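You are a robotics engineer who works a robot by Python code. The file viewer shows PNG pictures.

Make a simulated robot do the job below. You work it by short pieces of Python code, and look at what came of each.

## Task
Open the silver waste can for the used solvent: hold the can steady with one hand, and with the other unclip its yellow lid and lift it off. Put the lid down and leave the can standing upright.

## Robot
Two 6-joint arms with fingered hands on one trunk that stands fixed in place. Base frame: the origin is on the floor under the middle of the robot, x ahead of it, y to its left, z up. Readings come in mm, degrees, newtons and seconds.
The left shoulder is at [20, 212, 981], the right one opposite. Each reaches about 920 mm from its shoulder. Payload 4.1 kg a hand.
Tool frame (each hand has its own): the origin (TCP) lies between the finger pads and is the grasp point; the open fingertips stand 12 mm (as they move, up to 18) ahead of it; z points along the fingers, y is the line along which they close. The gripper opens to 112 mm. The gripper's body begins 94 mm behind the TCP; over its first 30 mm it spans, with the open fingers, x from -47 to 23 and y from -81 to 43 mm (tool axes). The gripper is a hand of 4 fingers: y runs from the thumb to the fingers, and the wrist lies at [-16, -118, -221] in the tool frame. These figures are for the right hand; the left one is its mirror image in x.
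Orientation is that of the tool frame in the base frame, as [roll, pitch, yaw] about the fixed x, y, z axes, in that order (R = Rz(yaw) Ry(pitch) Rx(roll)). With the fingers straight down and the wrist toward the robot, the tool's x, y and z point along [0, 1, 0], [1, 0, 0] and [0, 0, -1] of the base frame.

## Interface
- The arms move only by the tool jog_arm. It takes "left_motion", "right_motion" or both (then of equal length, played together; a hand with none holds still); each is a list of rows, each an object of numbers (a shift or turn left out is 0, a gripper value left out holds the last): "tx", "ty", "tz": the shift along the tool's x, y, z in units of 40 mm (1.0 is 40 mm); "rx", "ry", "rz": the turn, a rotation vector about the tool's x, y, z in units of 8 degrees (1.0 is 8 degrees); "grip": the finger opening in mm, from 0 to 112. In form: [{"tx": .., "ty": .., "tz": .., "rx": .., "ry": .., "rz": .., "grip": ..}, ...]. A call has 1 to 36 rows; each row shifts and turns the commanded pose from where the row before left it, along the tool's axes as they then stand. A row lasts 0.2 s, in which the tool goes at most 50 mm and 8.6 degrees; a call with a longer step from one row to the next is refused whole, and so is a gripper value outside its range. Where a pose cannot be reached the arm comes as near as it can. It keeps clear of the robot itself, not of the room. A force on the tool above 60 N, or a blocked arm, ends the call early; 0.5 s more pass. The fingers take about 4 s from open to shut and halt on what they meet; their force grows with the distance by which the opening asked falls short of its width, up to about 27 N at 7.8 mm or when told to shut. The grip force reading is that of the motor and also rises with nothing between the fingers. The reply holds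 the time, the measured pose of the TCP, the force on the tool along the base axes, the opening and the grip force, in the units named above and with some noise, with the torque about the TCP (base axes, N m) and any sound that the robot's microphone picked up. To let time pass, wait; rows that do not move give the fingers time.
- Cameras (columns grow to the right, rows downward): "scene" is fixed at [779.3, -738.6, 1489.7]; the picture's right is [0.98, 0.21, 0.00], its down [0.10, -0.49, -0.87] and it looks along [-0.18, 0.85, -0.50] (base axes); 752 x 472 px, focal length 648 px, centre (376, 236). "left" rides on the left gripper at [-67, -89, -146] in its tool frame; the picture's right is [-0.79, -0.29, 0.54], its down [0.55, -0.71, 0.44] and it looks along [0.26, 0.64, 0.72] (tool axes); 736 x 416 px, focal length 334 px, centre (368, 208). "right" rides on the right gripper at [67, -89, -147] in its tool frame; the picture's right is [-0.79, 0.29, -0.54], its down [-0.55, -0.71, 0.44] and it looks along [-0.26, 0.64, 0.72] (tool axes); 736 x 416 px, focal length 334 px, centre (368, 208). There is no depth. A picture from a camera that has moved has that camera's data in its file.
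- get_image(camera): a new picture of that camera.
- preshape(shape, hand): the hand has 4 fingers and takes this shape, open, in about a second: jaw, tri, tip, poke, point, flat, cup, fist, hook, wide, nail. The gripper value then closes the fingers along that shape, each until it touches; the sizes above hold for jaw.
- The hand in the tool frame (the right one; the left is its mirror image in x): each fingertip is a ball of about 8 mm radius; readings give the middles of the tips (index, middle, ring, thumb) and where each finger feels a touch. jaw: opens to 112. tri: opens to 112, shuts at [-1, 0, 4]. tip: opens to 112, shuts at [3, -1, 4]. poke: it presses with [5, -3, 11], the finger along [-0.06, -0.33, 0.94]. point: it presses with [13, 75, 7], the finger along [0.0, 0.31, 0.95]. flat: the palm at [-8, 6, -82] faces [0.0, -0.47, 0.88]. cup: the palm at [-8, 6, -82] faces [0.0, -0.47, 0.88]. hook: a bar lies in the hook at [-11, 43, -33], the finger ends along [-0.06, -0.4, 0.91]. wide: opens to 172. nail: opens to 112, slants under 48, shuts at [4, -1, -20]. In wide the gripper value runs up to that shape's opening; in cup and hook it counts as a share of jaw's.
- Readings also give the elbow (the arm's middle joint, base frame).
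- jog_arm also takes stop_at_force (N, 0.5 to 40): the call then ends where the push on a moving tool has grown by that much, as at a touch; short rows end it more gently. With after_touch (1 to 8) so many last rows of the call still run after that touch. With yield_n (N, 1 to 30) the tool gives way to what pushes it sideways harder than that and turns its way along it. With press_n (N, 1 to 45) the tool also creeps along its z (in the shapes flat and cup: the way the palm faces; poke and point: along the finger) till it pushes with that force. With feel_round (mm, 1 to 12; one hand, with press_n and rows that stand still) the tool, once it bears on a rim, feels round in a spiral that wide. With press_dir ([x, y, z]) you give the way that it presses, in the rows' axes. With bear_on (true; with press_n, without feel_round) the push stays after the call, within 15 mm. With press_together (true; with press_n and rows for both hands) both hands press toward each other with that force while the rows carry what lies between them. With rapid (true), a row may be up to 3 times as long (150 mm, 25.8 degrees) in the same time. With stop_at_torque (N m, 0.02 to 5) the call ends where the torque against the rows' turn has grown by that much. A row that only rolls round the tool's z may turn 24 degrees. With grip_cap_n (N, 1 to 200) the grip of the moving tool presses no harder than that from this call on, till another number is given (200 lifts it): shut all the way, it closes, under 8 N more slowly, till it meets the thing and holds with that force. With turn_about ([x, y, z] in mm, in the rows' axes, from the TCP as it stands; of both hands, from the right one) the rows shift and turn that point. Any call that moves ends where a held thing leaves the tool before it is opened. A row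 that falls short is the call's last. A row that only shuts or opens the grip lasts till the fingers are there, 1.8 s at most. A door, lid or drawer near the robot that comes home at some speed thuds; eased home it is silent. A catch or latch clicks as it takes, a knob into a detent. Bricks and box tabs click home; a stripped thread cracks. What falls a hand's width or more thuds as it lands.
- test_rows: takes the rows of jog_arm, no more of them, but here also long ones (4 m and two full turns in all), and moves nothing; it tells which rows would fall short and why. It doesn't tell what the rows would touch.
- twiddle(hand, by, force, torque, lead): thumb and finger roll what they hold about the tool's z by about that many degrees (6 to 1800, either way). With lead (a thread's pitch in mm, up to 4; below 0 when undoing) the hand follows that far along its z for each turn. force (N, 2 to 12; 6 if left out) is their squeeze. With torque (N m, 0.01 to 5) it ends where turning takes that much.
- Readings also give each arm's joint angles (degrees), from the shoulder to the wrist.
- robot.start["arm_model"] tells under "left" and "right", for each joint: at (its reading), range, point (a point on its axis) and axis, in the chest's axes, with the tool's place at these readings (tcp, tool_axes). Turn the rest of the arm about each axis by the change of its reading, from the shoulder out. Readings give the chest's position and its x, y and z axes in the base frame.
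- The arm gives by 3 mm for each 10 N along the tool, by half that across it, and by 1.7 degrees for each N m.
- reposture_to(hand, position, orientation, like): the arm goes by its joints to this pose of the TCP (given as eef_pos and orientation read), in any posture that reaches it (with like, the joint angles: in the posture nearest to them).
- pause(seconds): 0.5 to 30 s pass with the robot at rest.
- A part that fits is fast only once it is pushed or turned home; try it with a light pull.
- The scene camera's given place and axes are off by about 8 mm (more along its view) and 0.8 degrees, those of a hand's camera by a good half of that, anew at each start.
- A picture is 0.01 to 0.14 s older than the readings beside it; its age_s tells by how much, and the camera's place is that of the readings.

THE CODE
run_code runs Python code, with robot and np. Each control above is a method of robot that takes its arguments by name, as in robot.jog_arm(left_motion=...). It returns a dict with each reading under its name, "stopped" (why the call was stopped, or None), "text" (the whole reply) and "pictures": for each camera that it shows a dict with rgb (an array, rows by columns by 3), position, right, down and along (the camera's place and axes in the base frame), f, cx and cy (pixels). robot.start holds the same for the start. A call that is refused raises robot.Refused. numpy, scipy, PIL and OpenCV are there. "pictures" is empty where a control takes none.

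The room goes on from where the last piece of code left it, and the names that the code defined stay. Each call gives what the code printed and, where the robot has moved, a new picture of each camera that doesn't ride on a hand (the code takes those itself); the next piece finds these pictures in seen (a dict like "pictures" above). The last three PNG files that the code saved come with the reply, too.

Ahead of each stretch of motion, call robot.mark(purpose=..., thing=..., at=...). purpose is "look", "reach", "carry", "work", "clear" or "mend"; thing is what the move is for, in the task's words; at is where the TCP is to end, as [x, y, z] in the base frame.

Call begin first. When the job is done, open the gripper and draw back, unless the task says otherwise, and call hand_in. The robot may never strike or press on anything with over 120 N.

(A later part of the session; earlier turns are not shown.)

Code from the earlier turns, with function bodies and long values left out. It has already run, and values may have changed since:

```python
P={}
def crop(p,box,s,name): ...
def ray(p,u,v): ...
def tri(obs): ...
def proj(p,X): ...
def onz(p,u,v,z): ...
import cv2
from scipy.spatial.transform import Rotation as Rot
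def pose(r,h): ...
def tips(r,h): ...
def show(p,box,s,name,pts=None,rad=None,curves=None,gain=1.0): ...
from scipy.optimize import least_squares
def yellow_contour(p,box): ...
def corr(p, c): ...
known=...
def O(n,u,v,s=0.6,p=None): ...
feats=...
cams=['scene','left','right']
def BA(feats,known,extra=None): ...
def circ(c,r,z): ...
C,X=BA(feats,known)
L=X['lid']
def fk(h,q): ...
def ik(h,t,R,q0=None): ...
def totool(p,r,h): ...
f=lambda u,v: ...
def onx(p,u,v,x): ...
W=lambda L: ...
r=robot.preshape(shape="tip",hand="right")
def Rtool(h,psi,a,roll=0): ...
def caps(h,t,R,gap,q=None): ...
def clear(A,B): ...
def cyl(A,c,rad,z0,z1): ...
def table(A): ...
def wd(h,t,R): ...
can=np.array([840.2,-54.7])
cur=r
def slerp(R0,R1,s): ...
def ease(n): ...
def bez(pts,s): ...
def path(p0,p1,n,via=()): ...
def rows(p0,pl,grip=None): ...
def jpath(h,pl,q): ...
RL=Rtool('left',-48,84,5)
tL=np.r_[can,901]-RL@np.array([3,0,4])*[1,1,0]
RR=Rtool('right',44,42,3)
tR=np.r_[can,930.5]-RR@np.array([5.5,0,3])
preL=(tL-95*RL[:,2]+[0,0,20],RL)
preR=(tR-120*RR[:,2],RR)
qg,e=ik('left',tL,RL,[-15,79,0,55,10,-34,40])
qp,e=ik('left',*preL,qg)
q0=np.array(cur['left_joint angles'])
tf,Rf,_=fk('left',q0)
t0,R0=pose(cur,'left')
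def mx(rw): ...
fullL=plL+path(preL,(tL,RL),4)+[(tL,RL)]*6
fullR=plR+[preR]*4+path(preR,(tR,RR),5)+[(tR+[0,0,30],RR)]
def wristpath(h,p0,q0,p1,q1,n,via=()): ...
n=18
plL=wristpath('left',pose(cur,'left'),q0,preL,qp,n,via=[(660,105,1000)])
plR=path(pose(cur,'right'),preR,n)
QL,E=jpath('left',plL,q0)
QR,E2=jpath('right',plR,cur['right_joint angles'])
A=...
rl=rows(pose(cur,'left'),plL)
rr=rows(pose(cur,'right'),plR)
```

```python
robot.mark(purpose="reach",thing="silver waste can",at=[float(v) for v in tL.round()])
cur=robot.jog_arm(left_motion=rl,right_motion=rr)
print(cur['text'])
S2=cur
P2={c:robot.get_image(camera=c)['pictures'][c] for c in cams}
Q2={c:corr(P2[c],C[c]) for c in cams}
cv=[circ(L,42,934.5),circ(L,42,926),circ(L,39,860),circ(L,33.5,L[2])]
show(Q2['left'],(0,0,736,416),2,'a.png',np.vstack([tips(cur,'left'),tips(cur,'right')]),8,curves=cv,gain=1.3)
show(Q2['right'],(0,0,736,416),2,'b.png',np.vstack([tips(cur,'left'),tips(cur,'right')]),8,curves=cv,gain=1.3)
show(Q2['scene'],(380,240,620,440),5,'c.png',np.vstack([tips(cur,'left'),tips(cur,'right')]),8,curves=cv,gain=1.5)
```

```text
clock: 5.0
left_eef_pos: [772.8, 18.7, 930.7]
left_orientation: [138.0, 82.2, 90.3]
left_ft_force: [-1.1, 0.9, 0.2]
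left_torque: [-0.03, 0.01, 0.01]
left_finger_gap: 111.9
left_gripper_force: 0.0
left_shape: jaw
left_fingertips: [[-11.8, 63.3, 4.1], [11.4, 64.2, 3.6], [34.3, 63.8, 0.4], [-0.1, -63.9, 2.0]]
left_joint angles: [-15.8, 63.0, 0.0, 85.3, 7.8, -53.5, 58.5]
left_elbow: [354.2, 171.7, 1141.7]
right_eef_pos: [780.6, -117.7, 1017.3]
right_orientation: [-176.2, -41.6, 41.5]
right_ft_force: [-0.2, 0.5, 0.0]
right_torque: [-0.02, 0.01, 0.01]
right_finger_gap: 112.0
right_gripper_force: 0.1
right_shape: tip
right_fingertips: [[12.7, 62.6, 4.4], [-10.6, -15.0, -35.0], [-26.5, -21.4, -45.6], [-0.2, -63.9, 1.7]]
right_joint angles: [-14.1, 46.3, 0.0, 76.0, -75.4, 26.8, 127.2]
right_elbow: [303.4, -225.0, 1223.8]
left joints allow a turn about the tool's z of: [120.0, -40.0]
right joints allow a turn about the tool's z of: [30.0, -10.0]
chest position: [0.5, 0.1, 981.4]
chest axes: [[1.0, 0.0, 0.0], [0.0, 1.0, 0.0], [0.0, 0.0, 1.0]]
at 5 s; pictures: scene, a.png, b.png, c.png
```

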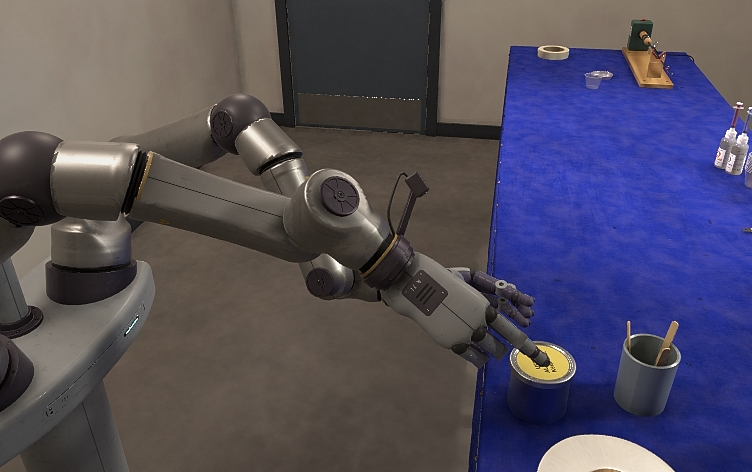

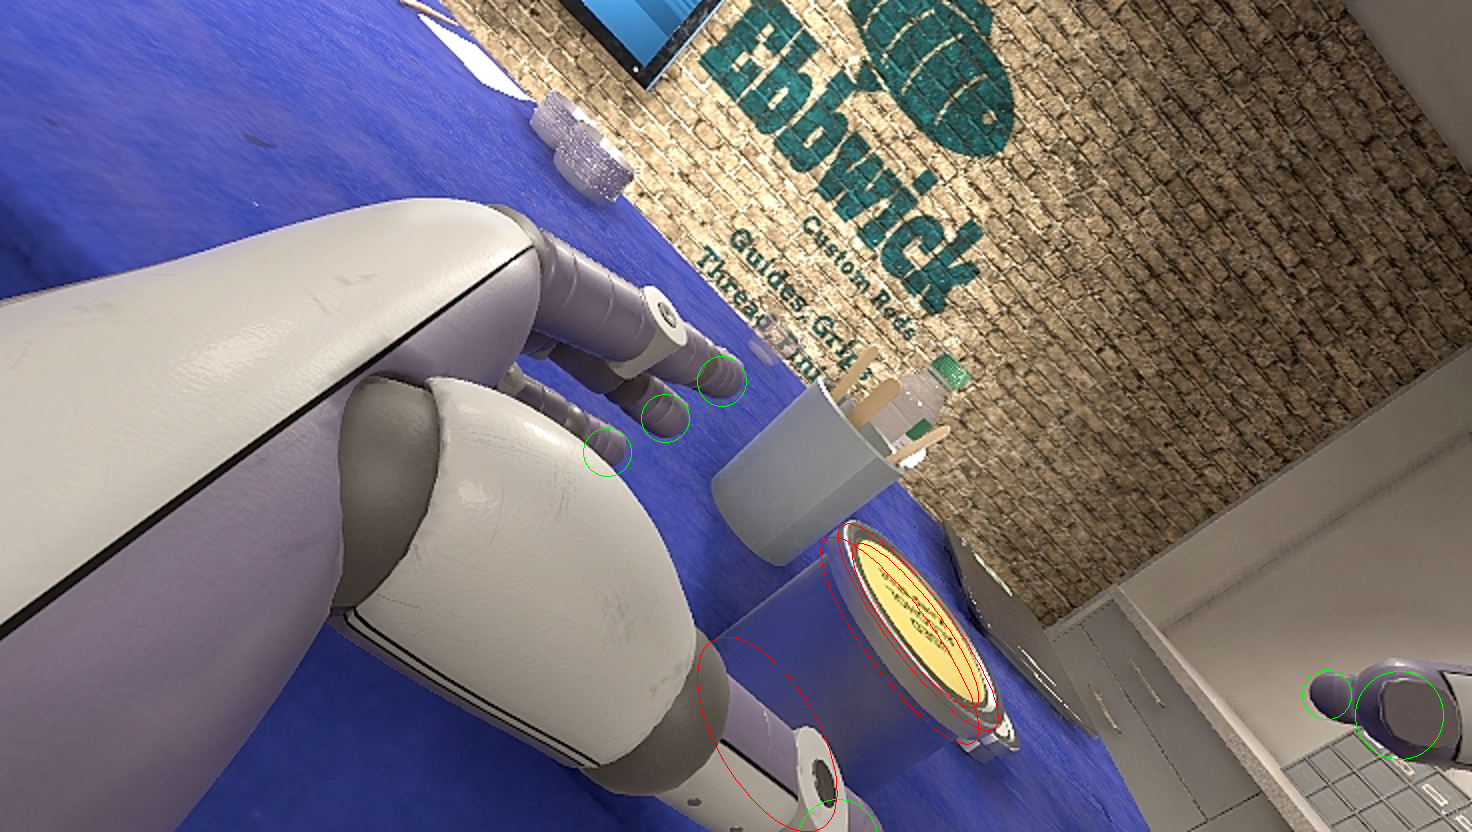

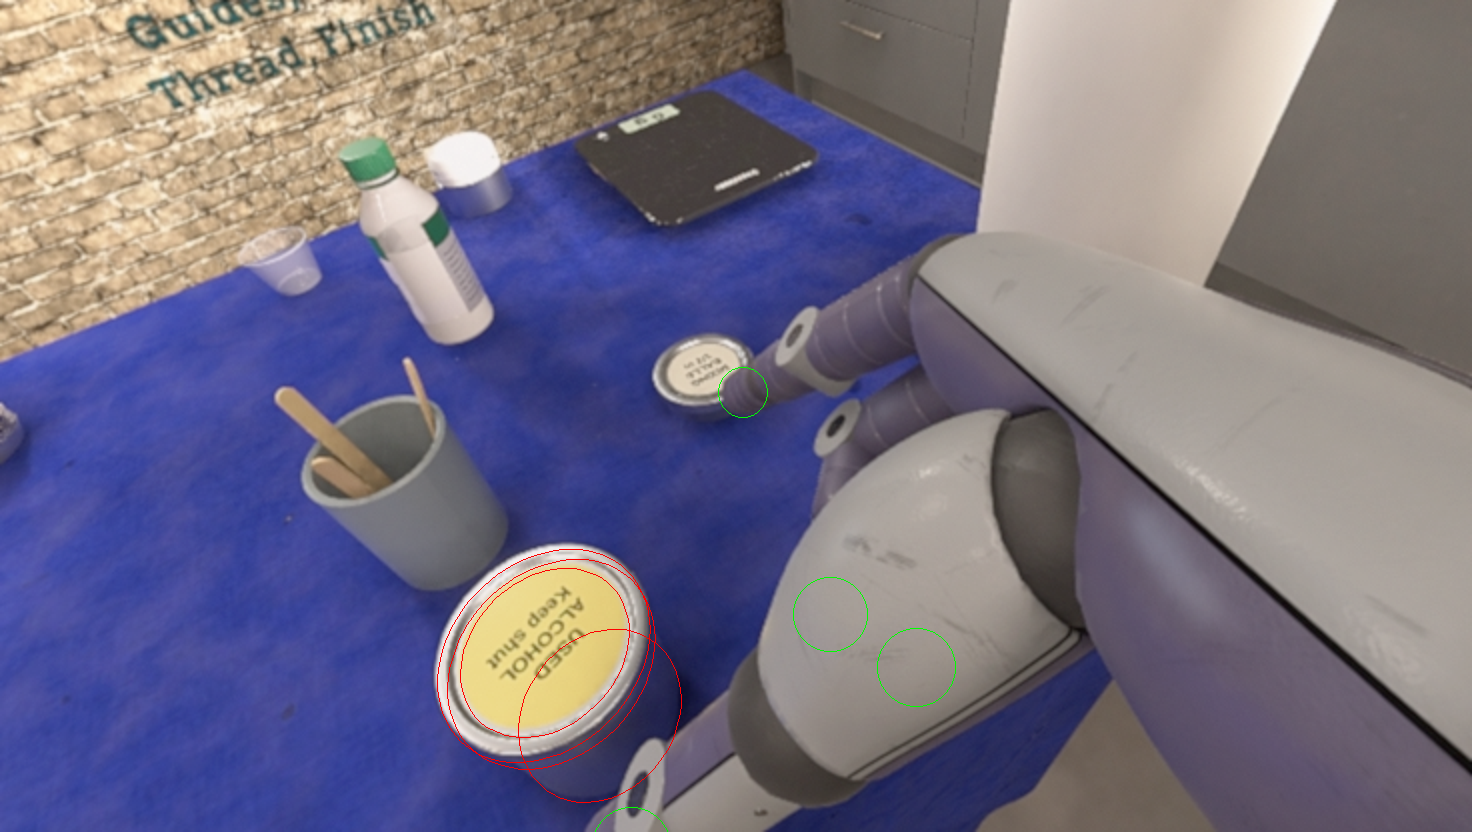

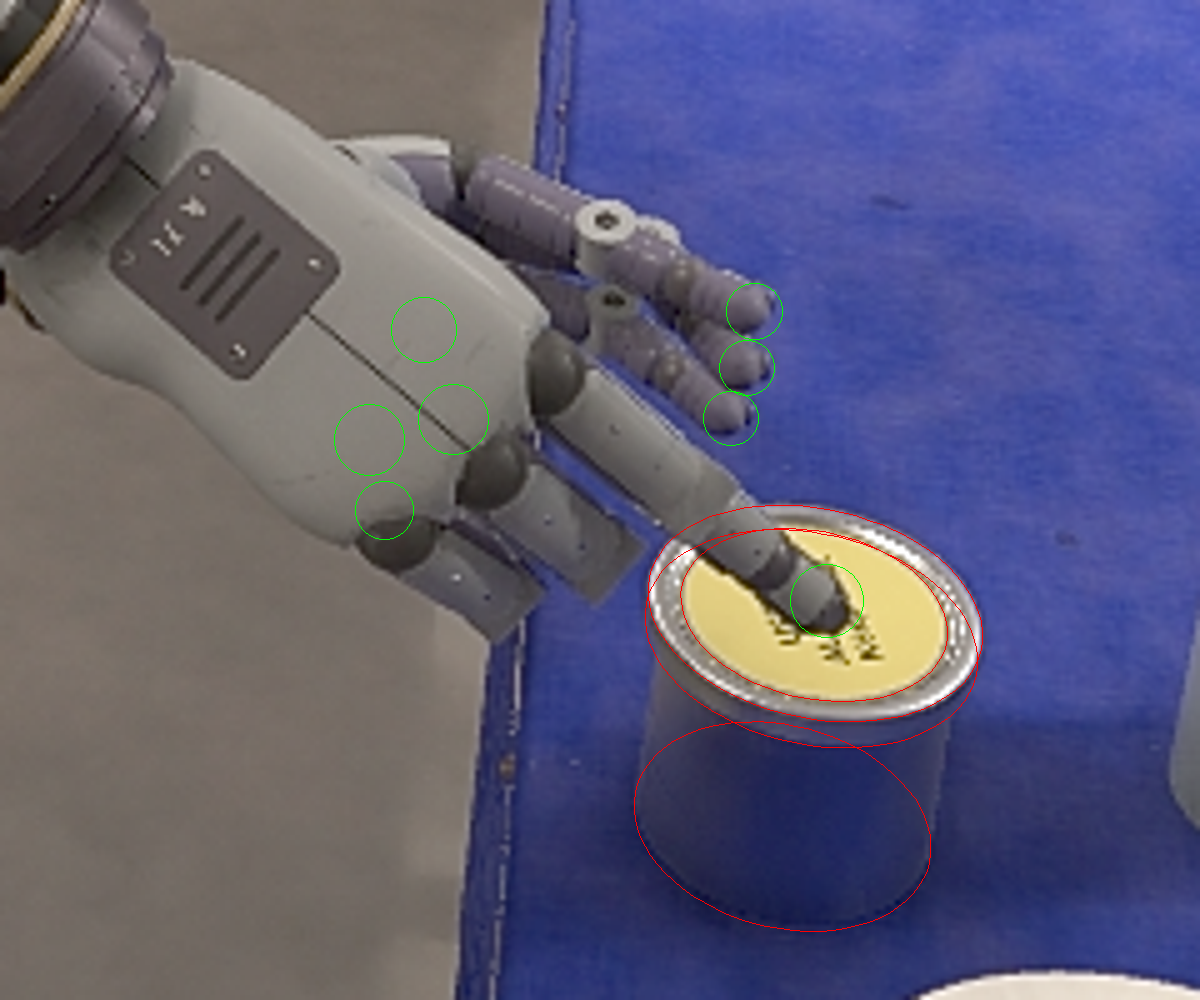

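```python
def lidpix(p,box,z):
    c=yellow_contour(p,box);c=cv2.convexHull(c.astype(np.float32))[:,0,:]
    pts=np.array([onz(p,u,v,z) for u,v in c])[:,:2]
    s=least_squares(lambda x:np.linalg.norm(pts-x[:2],axis=1)-x[2],np.r_[pts.mean(0),33],loss='soft_l1',f_scale=.5)
    print(s.x.round(1),np.std(s.fun).round(2));return proj(p,np.r_[s.x[:2],z])
uR=lidpix(Q2['right'],(215,270,330,380),934);uL=lidpix(Q2['left'],(424,266,496,356),935)
print(uR,uL)
O2=lambda n,u,v,s=0.7:(n,P2[n],(u,v),s)
feats['lid']+=[O2('right',*uR),O2('left',*uL)]
feats['st1']+=[O2('right',409/2,362/2,1),O2('left',944/2,431/2,1)]
feats['st2']+=[O2('right',284/2,394/2,1.2),O2('left',871/2,353/2,1.2)]
feats['tin']+=[O2('right',704/2,370/2,1)]
feats['sp2']=[O2('right',289/2,519/2),O('scene',470+1093/5,300+321/5)]
feats['sp3']=[O2('left',260/2,141/2,1.5),O('scene',380+887/5,240+203/5,1)]
TL2,TR2=tips(S2,'left'),tips(S2,'right')
g=lambda u,v:(380+u/5,240+v/5)
known2=known+[('scene',P2['scene'],TL2[0],g(750,306),1),('scene',P2['scene'],TL2[1],g(743,364),1),('scene',P2['scene'],TL2[2],g(727,409),1),('scene',P2['scene'],TR2[0],g(820,598),1),
 ('left',P2['left'],TR2[0],(1331/2,695/2),1.5),('left',P2['left'],TR2[3],(1402/2,708/2),2.5)]
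C,X=BA(feats,known2)
Q={c:corr(P[c],C[c]) for c in cams};Q2={c:corr(P2[c],C[c]) for c in cams}
L=X['lid']
cv=[circ(L,42,L[2]+1),circ(L,42,L[2]-7),circ(L,39,861),circ(L,39,900),circ(L,33.5,L[2])]
show(Q2['left'],(340,240,530,416),6,'a.png',curves=cv,gain=1.3)
show(Q2['right'],(200,255,360,416),6,'b.png',curves=cv,gain=1.5)
show(Q2['left'],(390,240,530,400),7,'c.png',gain=1.3)
```

```text
[842.9 -54.9  33.5] 0.07
[844.1 -56.9  34.2] 0.45
[271.49954849 319.72589822] [460.57282319 307.76755249]
scene [-0.87 -6.75  3.44  0.06 -0.8   0.36]
left [ 0.35  0.17  6.7  -0.07 -0.29 -0.21]
right [ 0.61 -1.66  1.11  0.19  0.48  0.17]
lid [841.4 -55.6 934.7] [0.8 0.6 0.7] [1.7, 0.9, 1.5, 0.6, 1.2]
t1 [765.2  97.5 832.5] [1.1 1.2 1.5] [0.2, 0.4, 0.7]
t2 [767.2 -22.4 834. ] [0.9 1.  1.3] [0.2, 0.2, 0.1]
t3 [ 769.8 -141.9  834.1] [0.9 0.9 1.3] [0.1, 0.4, 0.2]
t4 [ 771.1 -261.7  836.7] [2.2 1.2 2.9] [0.1, 0.1]
t5 [ 776.6 -383.1  832.1] [2.7 2.2 3.6] [0.1, 0.1]
tin [ 988.8 -197.   882.1] [3.2 1.1 2.7] [0.1, 0.3, 0.9]
st1 [937.4 -50.8 999.7] [1.2 1.5 2. ] [4.8, 6.2, 13.8, 27.2]
st2 [1004.4    6.1  976.3] [1.4 0.9 1. ] [0.5, 0.4, 0.4, 1.4]
st3 [997.2 -12.6 946.2] [1.1 1.3 1.3] [0.0, 0.0]
speck [774.3 -47.4 860.4] [1.8 1.  2.2] [0.3, 0.3]
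spot1 [769.8 -66.  732.1] [2.1 1.2 3.3] [0.1, 0.0]
spot2 [ 767.3 -112.7  596.4] [2.6 1.4 5. ] [0.0, 0.0]
spot3 [764.8  71.8 707.8] [2.2 1.7 3.4] [0.1, 0.0]
corner [ 781.8 -509.7   37.4] [10.8 12.9 34.9] [0.2, 0.2]
sp2 [1057.2   71.7  859. ] [1.5 1.5 1.8] [0.2, 0.2]
sp3 [876.1 259.4 860.1] [2.2 2.4 1.9] [1.0, 1.1]
at 5 s; pictures: a.png, b.png, c.png
```

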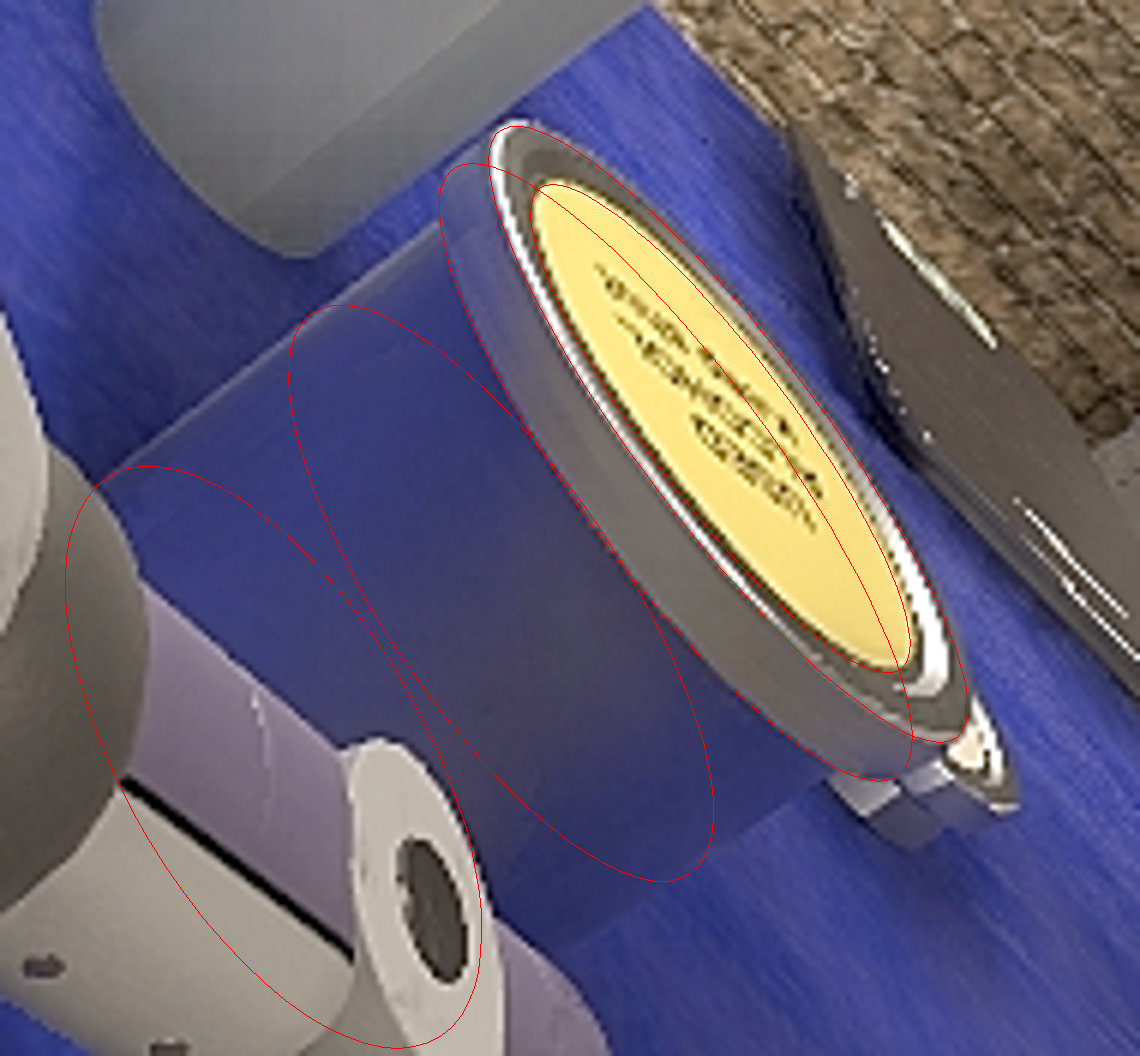

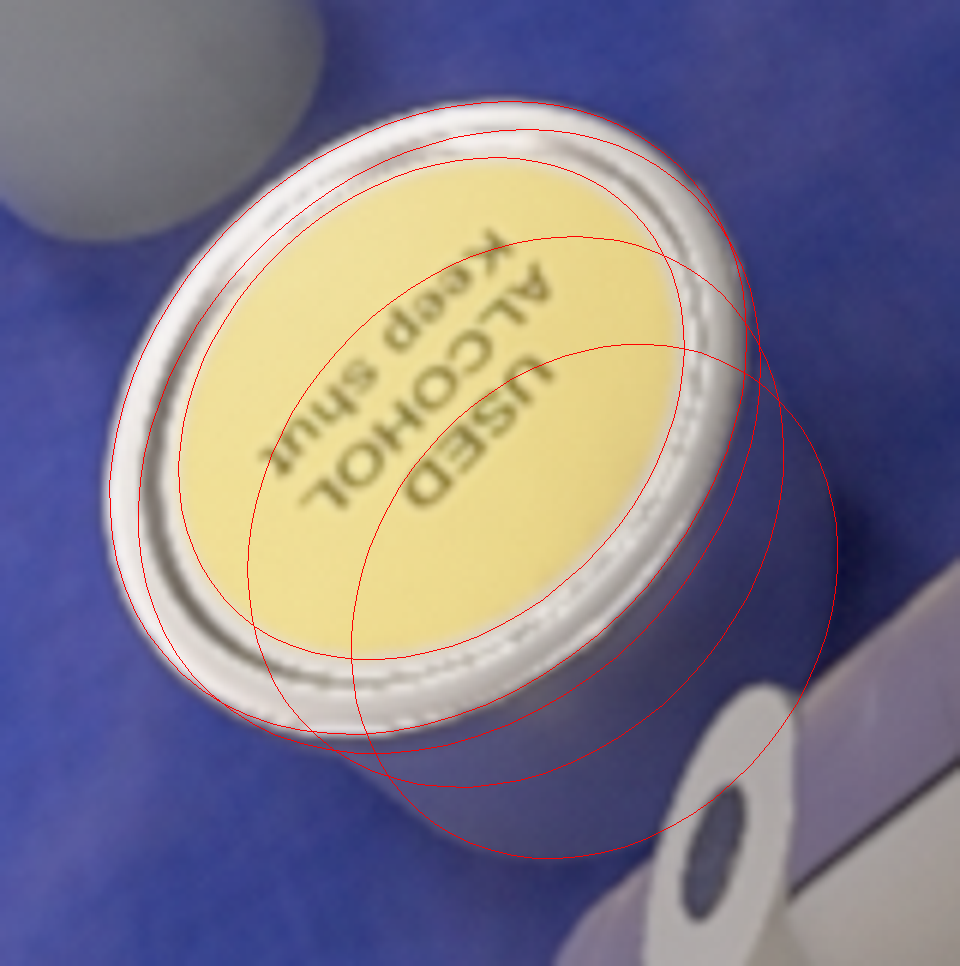

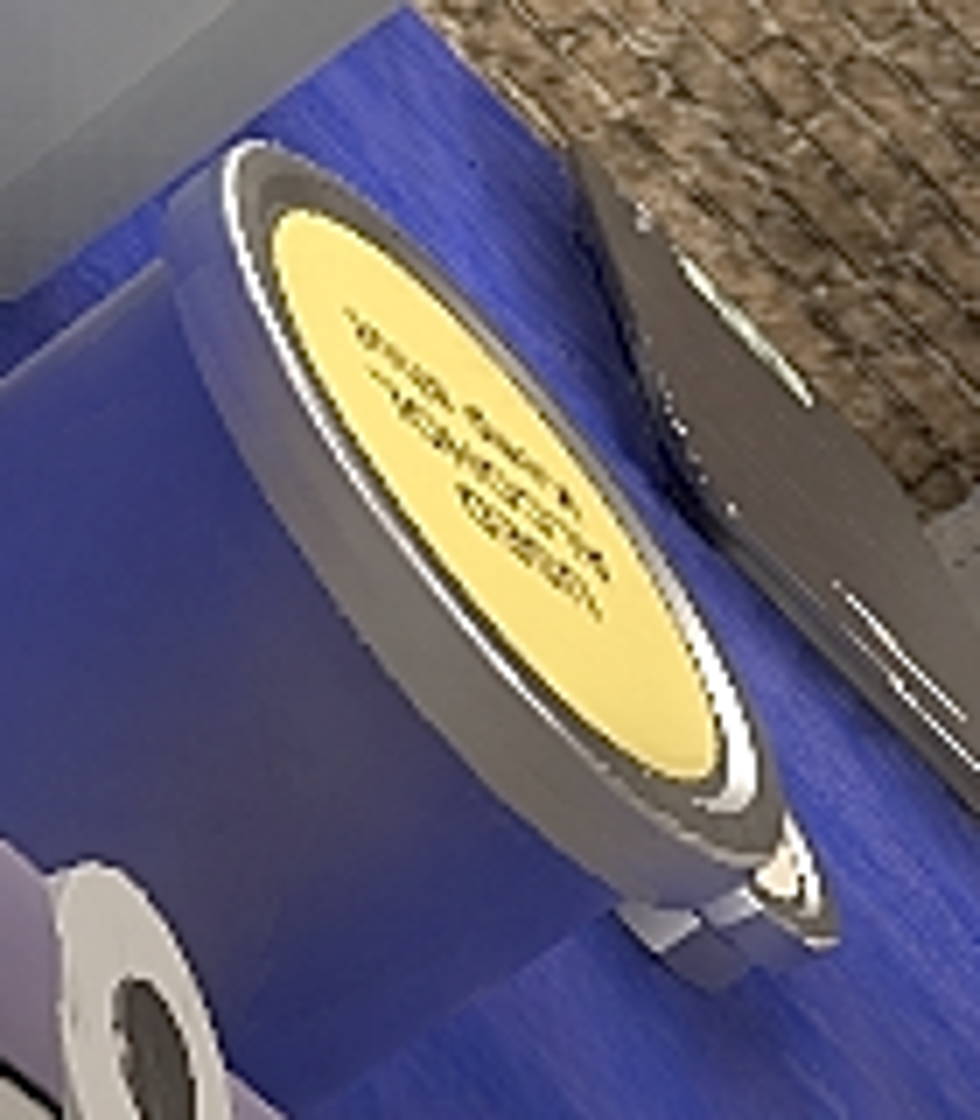

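```python
feats.pop('st1')
C,X=BA(feats,known2)
Q={c:corr(P[c],C[c]) for c in cams};Q2={c:corr(P2[c],C[c]) for c in cams}
L=X['lid'];T=X['tin']
cv=[circ(L,42,L[2]+1),circ(L,42,L[2]-7),circ(L,39,861),circ(T,30,T[2]),circ(T,29,860)]
show(Q2['left'],(390,240,530,400),7,'a.png',curves=cv,gain=1.3)
show(Q2['right'],(310,150,400,220),9,'b.png',curves=cv,gain=1.5)
```

```text
scene [-1.66 -7.78  4.41 -0.   -0.76  0.22]
left [ 0.55  0.26  6.66 -0.06 -0.4  -0.17]
right [ 1.49 -2.02  2.03  0.17  0.31  0.28]
lid [841.8 -55.7 934.6] [0.7 0.5 0.7] [0.9, 0.6, 1.5, 0.4, 0.7]
t1 [765.6  98.2 833. ] [1.1 1.2 1.5] [0.3, 0.3, 0.5]
t2 [767.6 -21.8 834.2] [0.9 1.  1.3] [0.1, 0.1, 0.1]
t3 [ 770.1 -141.2  834.2] [0.8 0.9 1.3] [0.1, 0.3, 0.2]
t4 [ 771.7 -261.2  836. ] [2.1 1.2 2.8] [0.0, 0.0]
t5 [ 777.1 -382.4  831.4] [2.7 2.2 3.6] [0.0, 0.0]
tin [ 989.7 -196.8  881.5] [3.1 1.1 2.7] [0.1, 0.2, 0.6]
st2 [1004.4    6.2  976.7] [1.4 0.9 1.1] [0.4, 0.8, 0.8, 2.1]
st3 [997.1 -11.8 947. ] [1.1 1.3 1.3] [0.1, 0.1]
speck [775.1 -46.8 860.1] [1.8 1.  2.2] [0.4, 0.3]
spot1 [770.3 -65.1 732.1] [2.1 1.2 3.2] [0.1, 0.1]
spot2 [ 767.4 -111.4  596.8] [2.6 1.4 4.9] [0.1, 0.1]
spot3 [765.2  72.8 708.3] [2.2 1.7 3.4] [0.0, 0.0]
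corner [ 780.5 -504.9   42.3] [10.7 12.6 34.4] [0.1, 0.1]
sp2 [1056.8   71.3  860.7] [1.5 1.5 1.8] [0.1, 0.1]
sp3 [876.2 260.  860. ] [2.2 2.4 1.9] [0.8, 0.8]
at 5 s; pictures: a.png, b.png
```

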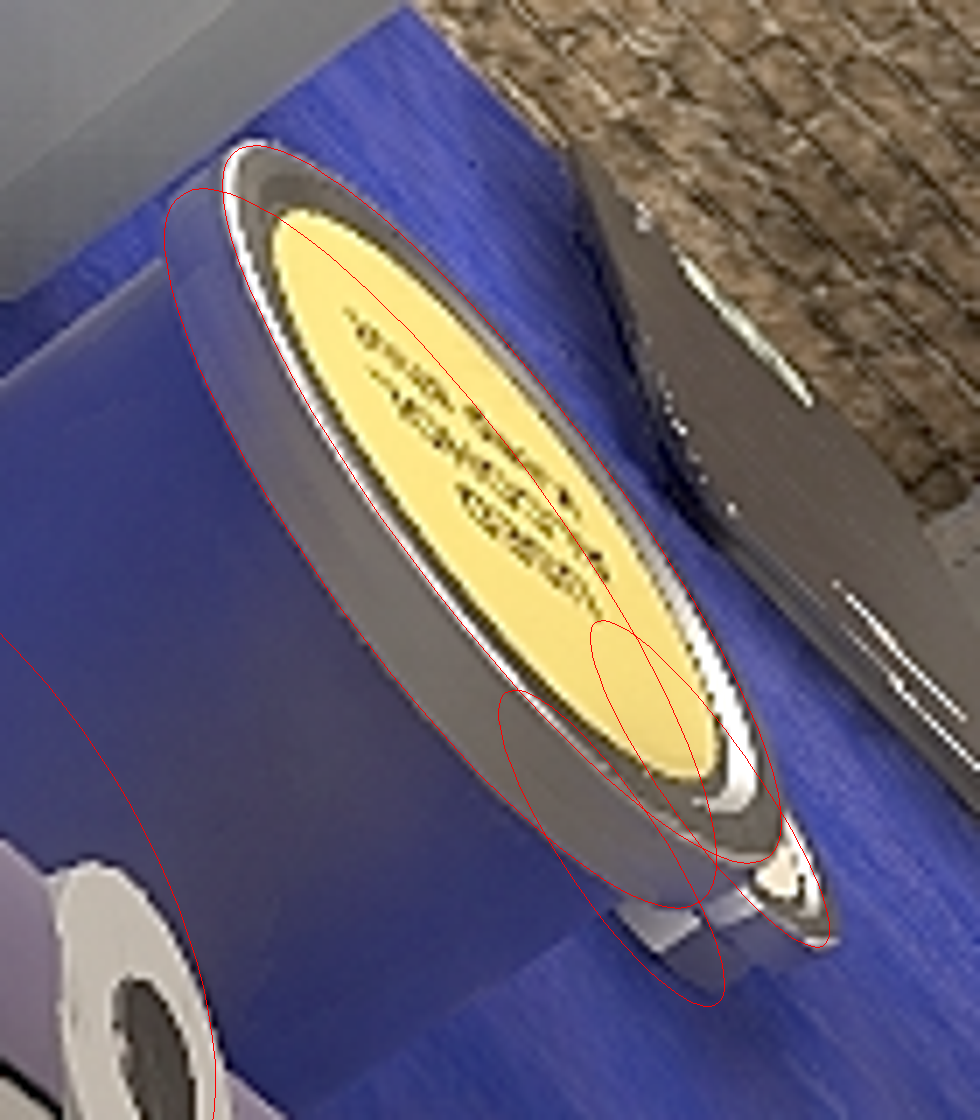

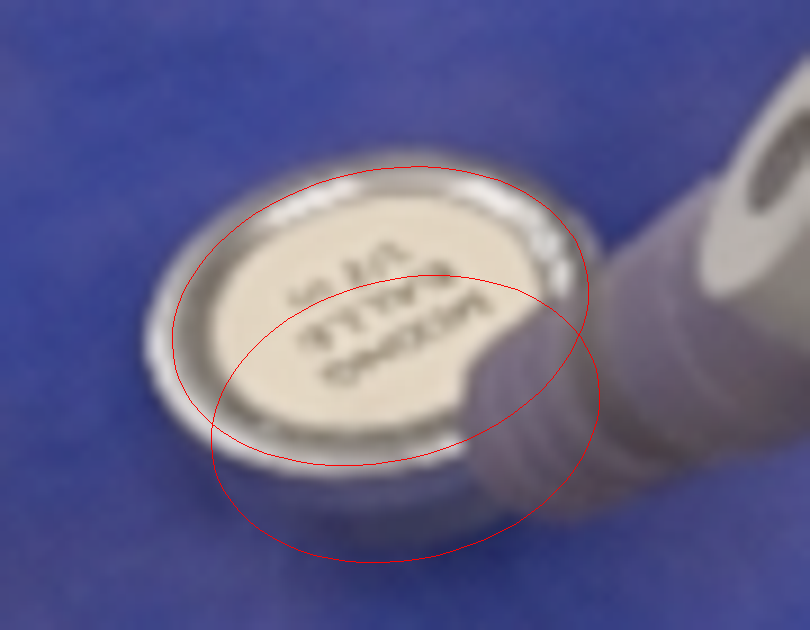

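```python
can=L[:2].copy()
tL=np.r_[can,903]-RL@np.array([5,0,1])*[1,1,0]
p0=pose(cur,'left')
pl=path(p0,(tL,RL),8,via=[tL-45*RL[:,2]])
for (t,R),gp in zip(pl,np.linspace(112,96,8)):
    A=caps('left',t,R,gp);print(t.round(),table(A)[:2],cyl(A,can,39,860,935)[0],cyl(A,can,42,927.5,936)[0])
robot.mark(purpose="reach",thing="silver waste can",at=[float(v) for v in tL.round()])
rw=rows(p0,pl,[112,112,112,112,110,106,101,96])+[{'grip':60}]
cur=robot.jog_arm(left_motion=rw,grip_cap_n=22)
print(cur['text'])
def snap():
    raw={c:robot.get_image(camera=c)['pictures'][c] for c in cams}
    return {c:corr(raw[c],C[c]) for c in cams}
Q3=snap()
cv=[circ(L,42,L[2]+1),circ(L,42,L[2]-7),circ(L,39,861)]
show(Q3['left'],(0,0,736,416),2,'a.png',curves=cv,gain=1.3)
show(Q3['right'],(100,200,400,416),4,'b.png',curves=cv,gain=1.3)
show(Q3['scene'],(420,290,620,440),6,'c.png',curves=cv,gain=1.5)
print(tL,tips(cur,'left').round(1))
```

```text
[778.  13. 927.] [(31.1, 'r2'), (33.2, 'r1')] (60.6, 'i2') (57.5, 'i2')
[787.   3. 923.] [(26.1, 'r2'), (28.3, 'r1')] (49.3, 'i2') (46.3, 'i2')
[798.  -8. 917.] [(19.4, 'p3'), (20.6, 'r2')] (36.8, 'i2') (33.8, 'i2')
[809. -21. 912.] [(12.3, 'p3'), (15.5, 'r2')] (25.1, 'i2') (22.1, 'i2')
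[820. -32. 908.] [(8.2, 'p3'), (11.3, 'r2')] (16.0, 'i2') (13.3, 'i2')
[829. -43. 905.] [(5.4, 'p3'), (8.4, 'r2')] (10.2, 'i2') (8.4, 'i2')
[837. -51. 904.] [(3.7, 'p3'), (6.6, 'r2')] (6.3, 'i2') (5.2, 'i2')
[841. -56. 903.] [(3.0, 'p3'), (5.7, 'r2')] (3.8, 'i2') (3.4, 'i2')
clock: 8.3
left_eef_pos: [843.3, -56.2, 905.2]
left_orientation: [142.1, 82.2, 94.2]
left_ft_force: [1.1, 0.5, 0.5]
left_torque: [-0.01, 0.06, 0.0]
left_finger_gap: 76.7
left_gripper_force: 22.4
left_shape: jaw
left_fingertips: [[-10.4, 41.4, 4.2], [11.4, 41.1, 3.7], [31.7, 40.4, -0.2], [0.2, -46.2, 3.8]]
left_touch: [[-10.0, 36.7, 0.1], [11.4, 34.9, 2.5], [30.9, 34.1, 2.0], [0.2, -42.2, 1.1]]
left_joint angles: [-19.4, 79.9, 0.0, 49.9, 17.3, -35.3, 49.5]
left_elbow: [374.1, 108.9, 1050.6]
right_eef_pos: [780.5, -118.0, 1017.4]
right_orientation: [-176.2, -41.6, 41.5]
right_ft_force: [-0.2, -0.1, 1.6]
right_torque: [0.02, -0.03, 0.01]
right_finger_gap: 112.0
right_gripper_force: 0.0
right_shape: tip
right_fingertips: [[12.7, 62.6, 4.4], [-10.6, -15.0, -35.0], [-26.5, -21.4, -45.6], [-0.2, -63.9, 1.7]]
right_joint angles: [-14.1, 46.2, 0.0, 76.1, -75.5, 26.8, 127.3]
right_elbow: [303.4, -225.0, 1223.8]
left joints allow a turn about the tool's z of: [50.0, -20.0]
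chest position: [0.5, 0.1, 981.4]
chest axes: [[1.0, 0.0, 0.0], [0.0, 1.0, 0.0], [0.0, 0.0, 1.0]]
[841.16345627 -55.60948048 903.        ] [[877.  -33.2 918.5]
 [876.2 -30.1 896.9]
 [872.8 -24.9 877.2]
 [811.5 -89.7 900.7]]
at 8 s; pictures: scene, a.png, b.png, c.png
```

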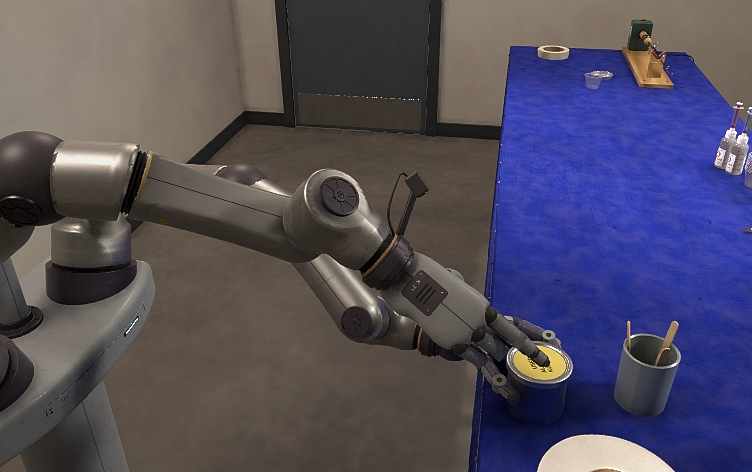

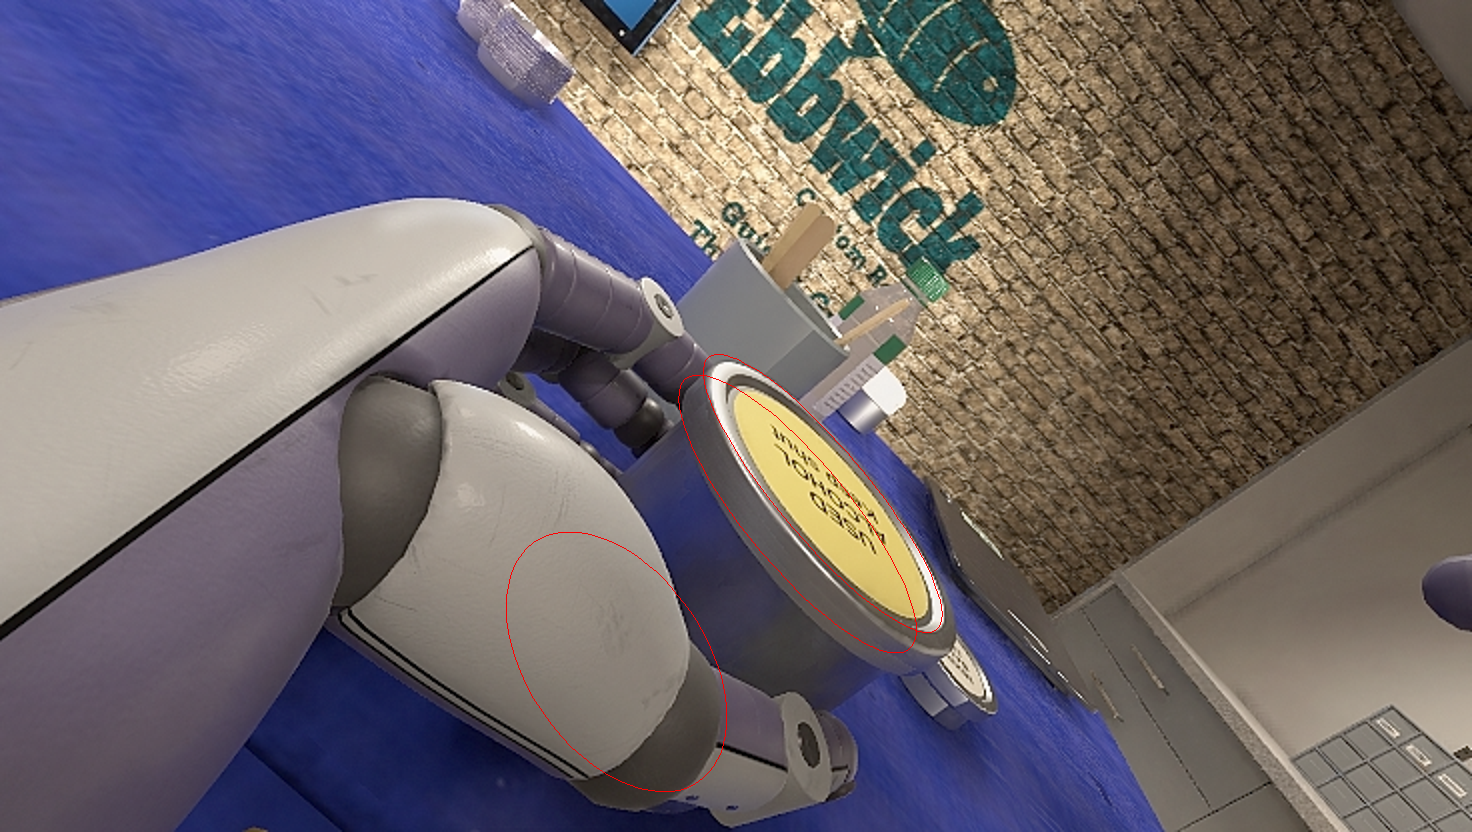

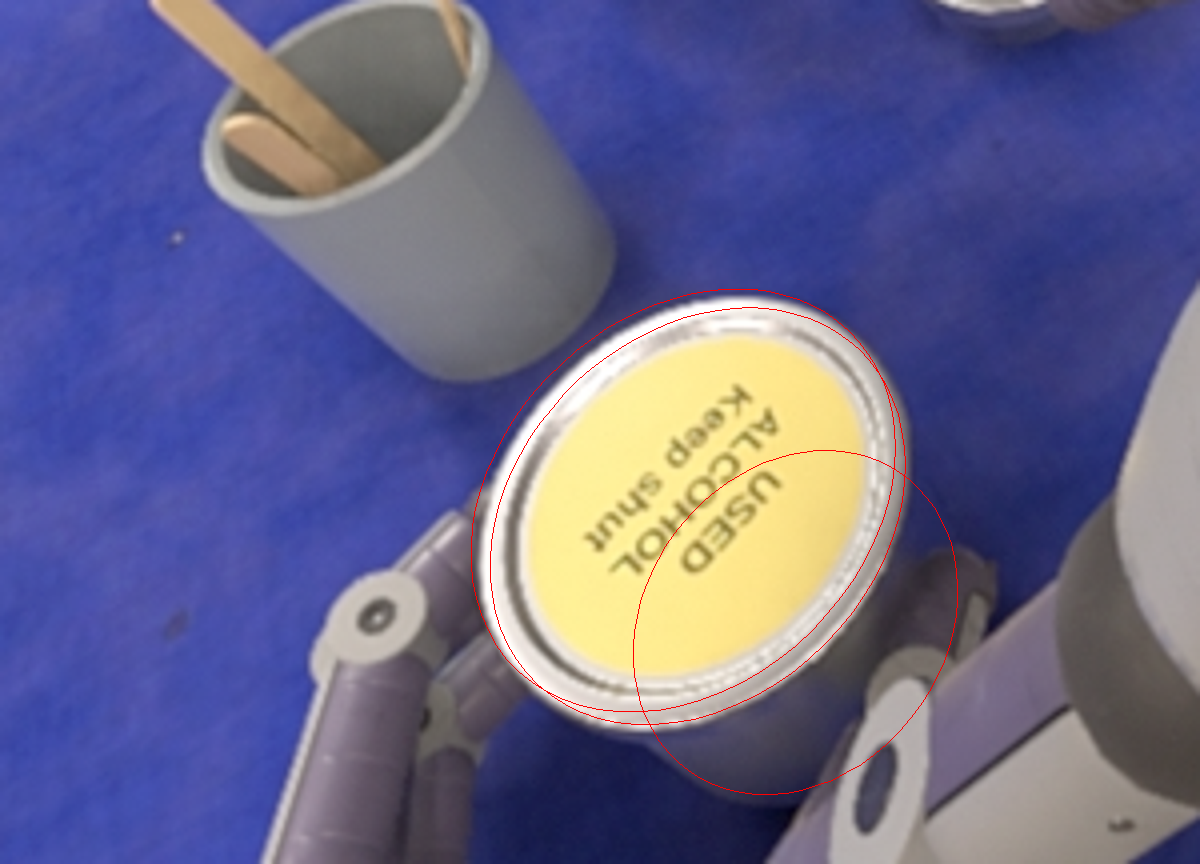

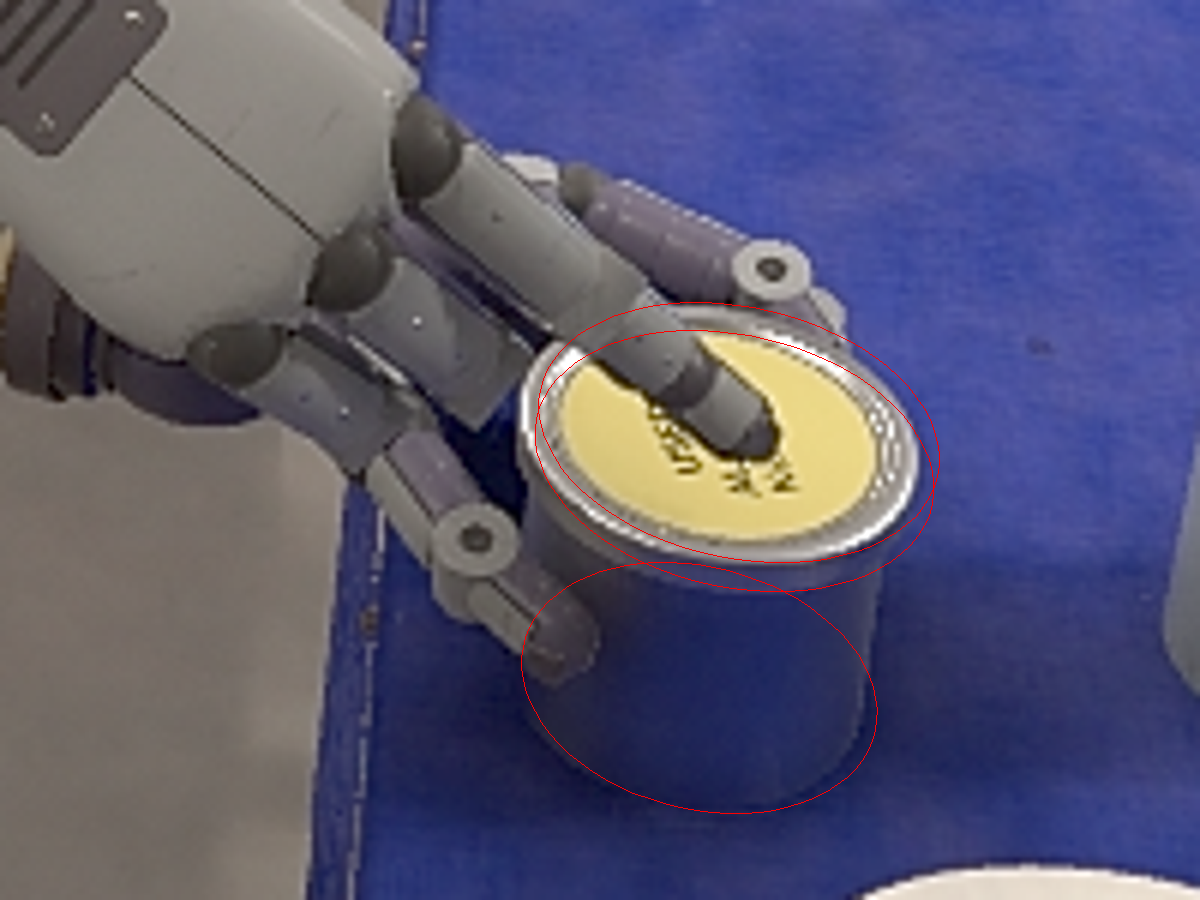

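```python
def fitlid(views,x0):
    cs=[]
    for p,box in views:
        c=yellow_contour(p,box);c=cv2.convexHull(c.astype(np.float32))[:,0,:]
        cs.append((p['position'],np.array([ray(p,u,v)[1] for u,v in c])))
    def res(x):
        nrm=np.array([x[3],x[4],1]);nrm/=np.linalg.norm(nrm);out=[]
        for o,D in cs:
            Y=o+D*(((x[:3]-o)@nrm)/(D@nrm))[:,None]
            out.append(np.linalg.norm(Y-x[:3],axis=1)-33.5)
        return np.concatenate(out)
    s=least_squares(res,np.r_[x0,0,0],loss='soft_l1',f_scale=.3)
    print(s.x[:3].round(1),np.degrees(s.x[3:]).round(1),np.std(s.fun).round(2));return s.x
x=fitlid([(Q3['left'],(360,188,470,315)),(Q3['right'],(220,275,325,378)),(Q3['scene'],(500,340,580,390))],L)
x2=fitlid([(Q3['left'],(360,188,470,315)),(Q3['right'],(220,275,325,378))],L)
L2=x[:3]
print(preL[0],preR[0],pose(cur,'right')[0],np.degrees(Rot.from_matrix(pose(cur,'right')[1]@RR.T).as_rotvec()),np.degrees(Rot.from_matrix(pose(cur,'left')[1]@RL.T).as_rotvec()))
```

```text
[837.6 -57.9 935.5] [-0.7  0.4] 0.55
[837.4 -57.4 935.6] [-0.5  0.7] 0.57
[773.66529344  17.45777043 930.89241659] [ 781.24532877 -118.01446011 1018.10636895] [ 780.5 -118.  1017.4] [-0.34867091  0.13165246  0.04217824] [-0.02007556  0.27470467 -0.14342715]
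at 8 s; pictures: none, as the robot has not moved
```

```python
RR=Rtool('right',44,42,4.2)
cp=np.array([5.5,-1,3.9])
tR=np.r_[L2[:2],931.5]-RR@cp
p0=pose(cur,'right')
pl=path(p0,(tR,RR),9,via=[tR-40*RR[:,2]+[0,0,12]])
A=caps('left',*pose(cur,'left'),76,cur['left_joint angles'])
gs=[112,112,112,112,110,107,104,101,98]
for (t,R),gp in zip(pl,gs):
    B=caps('right',t,R,gp);print(t.round(),clear(A,B)[:2],cyl(B,L2,42,928,936.5)[:3])
rw=rows(p0,pl,gs)
tt=robot.test_rows(right_motion=rows(p0,pl+[(tR+[0,0,25],RR)]))['text'];print(tt)
if 'every row is in reach' in tt:
    robot.mark(purpose="reach",thing="yellow lid",at=[float(v) for v in tR.round()])
    cur=robot.jog_arm(right_motion=rw)
    print(cur['text']);print(tR,tips(cur,'right').round(1))
    Q4=snap()
    cv=[circ(L2,42,L2[2]+1),circ(L2,42,L2[2]-7)]
    show(Q4['left'],(250,120,600,416),3,'a.png',tips(cur,'right'),8,gain=1.3)
    show(Q4['right'],(150,120,500,416),3,'b.png',tips(cur,'right'),8,gain=1.3)
    show(Q4['scene'],(440,290,620,440),6,'c.png',tips(cur,'right'),8,gain=1.5)
```

```text
[ 785. -114. 1012.] [(64.0, 'cam', 't2'), (71.5, 'cam', 't1')] [(84.2, 'i2'), (84.6, 't2'), (101.7, 't1')]
[ 791. -107. 1003.] [(63.8, 'cam', 't2'), (68.7, 'cam', 't1')] [(73.3, 'i2'), (73.6, 't2'), (90.2, 't1')]
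[799. -99. 992.] [(56.2, 't0', 't2'), (64.9, 't1', 't2')] [(60.1, 'i2'), (60.2, 't2'), (76.2, 't1')]
[807. -91. 980.] [(42.3, 't0', 't2'), (51.0, 't1', 't2')] [(46.1, 't2'), (46.2, 'i2'), (60.9, 'm2')]
[815. -83. 967.] [(29.8, 't0', 't2'), (38.0, 't1', 't2')] [(32.2, 't2'), (32.7, 'i2'), (44.5, 'm2')]
[822. -76. 955.] [(20.3, 't0', 't2'), (27.5, 't1', 't2')] [(19.9, 't2'), (21.0, 'i2'), (29.5, 'm2')]
[827. -70. 944.] [(14.6, 't0', 't2'), (20.5, 't1', 't2')] [(10.8, 't2'), (12.9, 'i2'), (17.1, 'm2')]
[831. -66. 936.] [(12.5, 't0', 't2'), (17.1, 't1', 't2')] [(6.0, 't2'), (8.0, 'm2'), (8.4, 'i2')]
[833. -63. 931.] [(12.1, 't0', 't2'), (14.3, 't0', 't1')] [(2.5, 'm2'), (3.8, 'r2'), (4.0, 't2')]
every row is in reach
right fingertips at the last pose, as now bent (base frame): [[886.0, -102.0, 957.0], [802.0, -77.0, 976.0], [784.0, -85.0, 973.0], [791.0, -17.0, 960.0]]
clock: 10.6
left_eef_pos: [843.3, -56.3, 905.1]
left_orientation: [143.3, 82.2, 95.3]
left_ft_force: [0.5, -0.1, 0.9]
left_torque: [0.0, 0.05, 0.03]
left_finger_gap: 76.4
left_gripper_force: 21.3
left_shape: jaw
left_fingertips: [[-10.4, 41.4, 4.2], [11.4, 41.1, 3.7], [32.2, 38.9, 1.2], [0.2, -46.2, 3.8]]
left_touch: [[-9.1, 36.9, 0.1], [9.7, 35.2, 2.6], [30.9, 34.1, 2.1], [0.5, -41.4, 0.5]]
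left_joint angles: [-19.4, 79.9, 0.0, 49.9, 17.3, -35.2, 49.5]
left_elbow: [374.1, 108.9, 1050.6]
right_eef_pos: [832.9, -63.6, 930.7]
right_orientation: [-174.3, -42.2, 39.8]
right_ft_force: [-0.5, -0.2, -0.1]
right_torque: [0.02, 0.0, -0.01]
right_finger_gap: 99.5
right_gripper_force: 0.1
right_shape: tip
right_fingertips: [[11.1, 52.5, 6.0], [-11.1, -15.6, -36.1], [-26.0, -22.0, -46.3], [0.0, -53.1, 4.8]]
right_joint angles: [-14.8, 64.0, 0.0, 57.4, -72.1, 27.3, 125.6]
right_elbow: [360.1, -173.2, 1133.9]
right joints allow a turn about the tool's z of: [10.0, 0.0]
chest position: [0.5, 0.1, 981.4]
chest axes: [[1.0, 0.0, 0.0], [0.0, 1.0, 0.0], [0.0, 0.0, 1.0]]
[833.44500627 -63.22674445 930.64690824] [[878.  -93.2 929.9]
 [799.6 -75.8 951. ]
 [782.1 -83.4 949. ]
 [798.5 -22.9 931.1]]
at 11 s; pictures: scene, a.png, b.png, c.png
```

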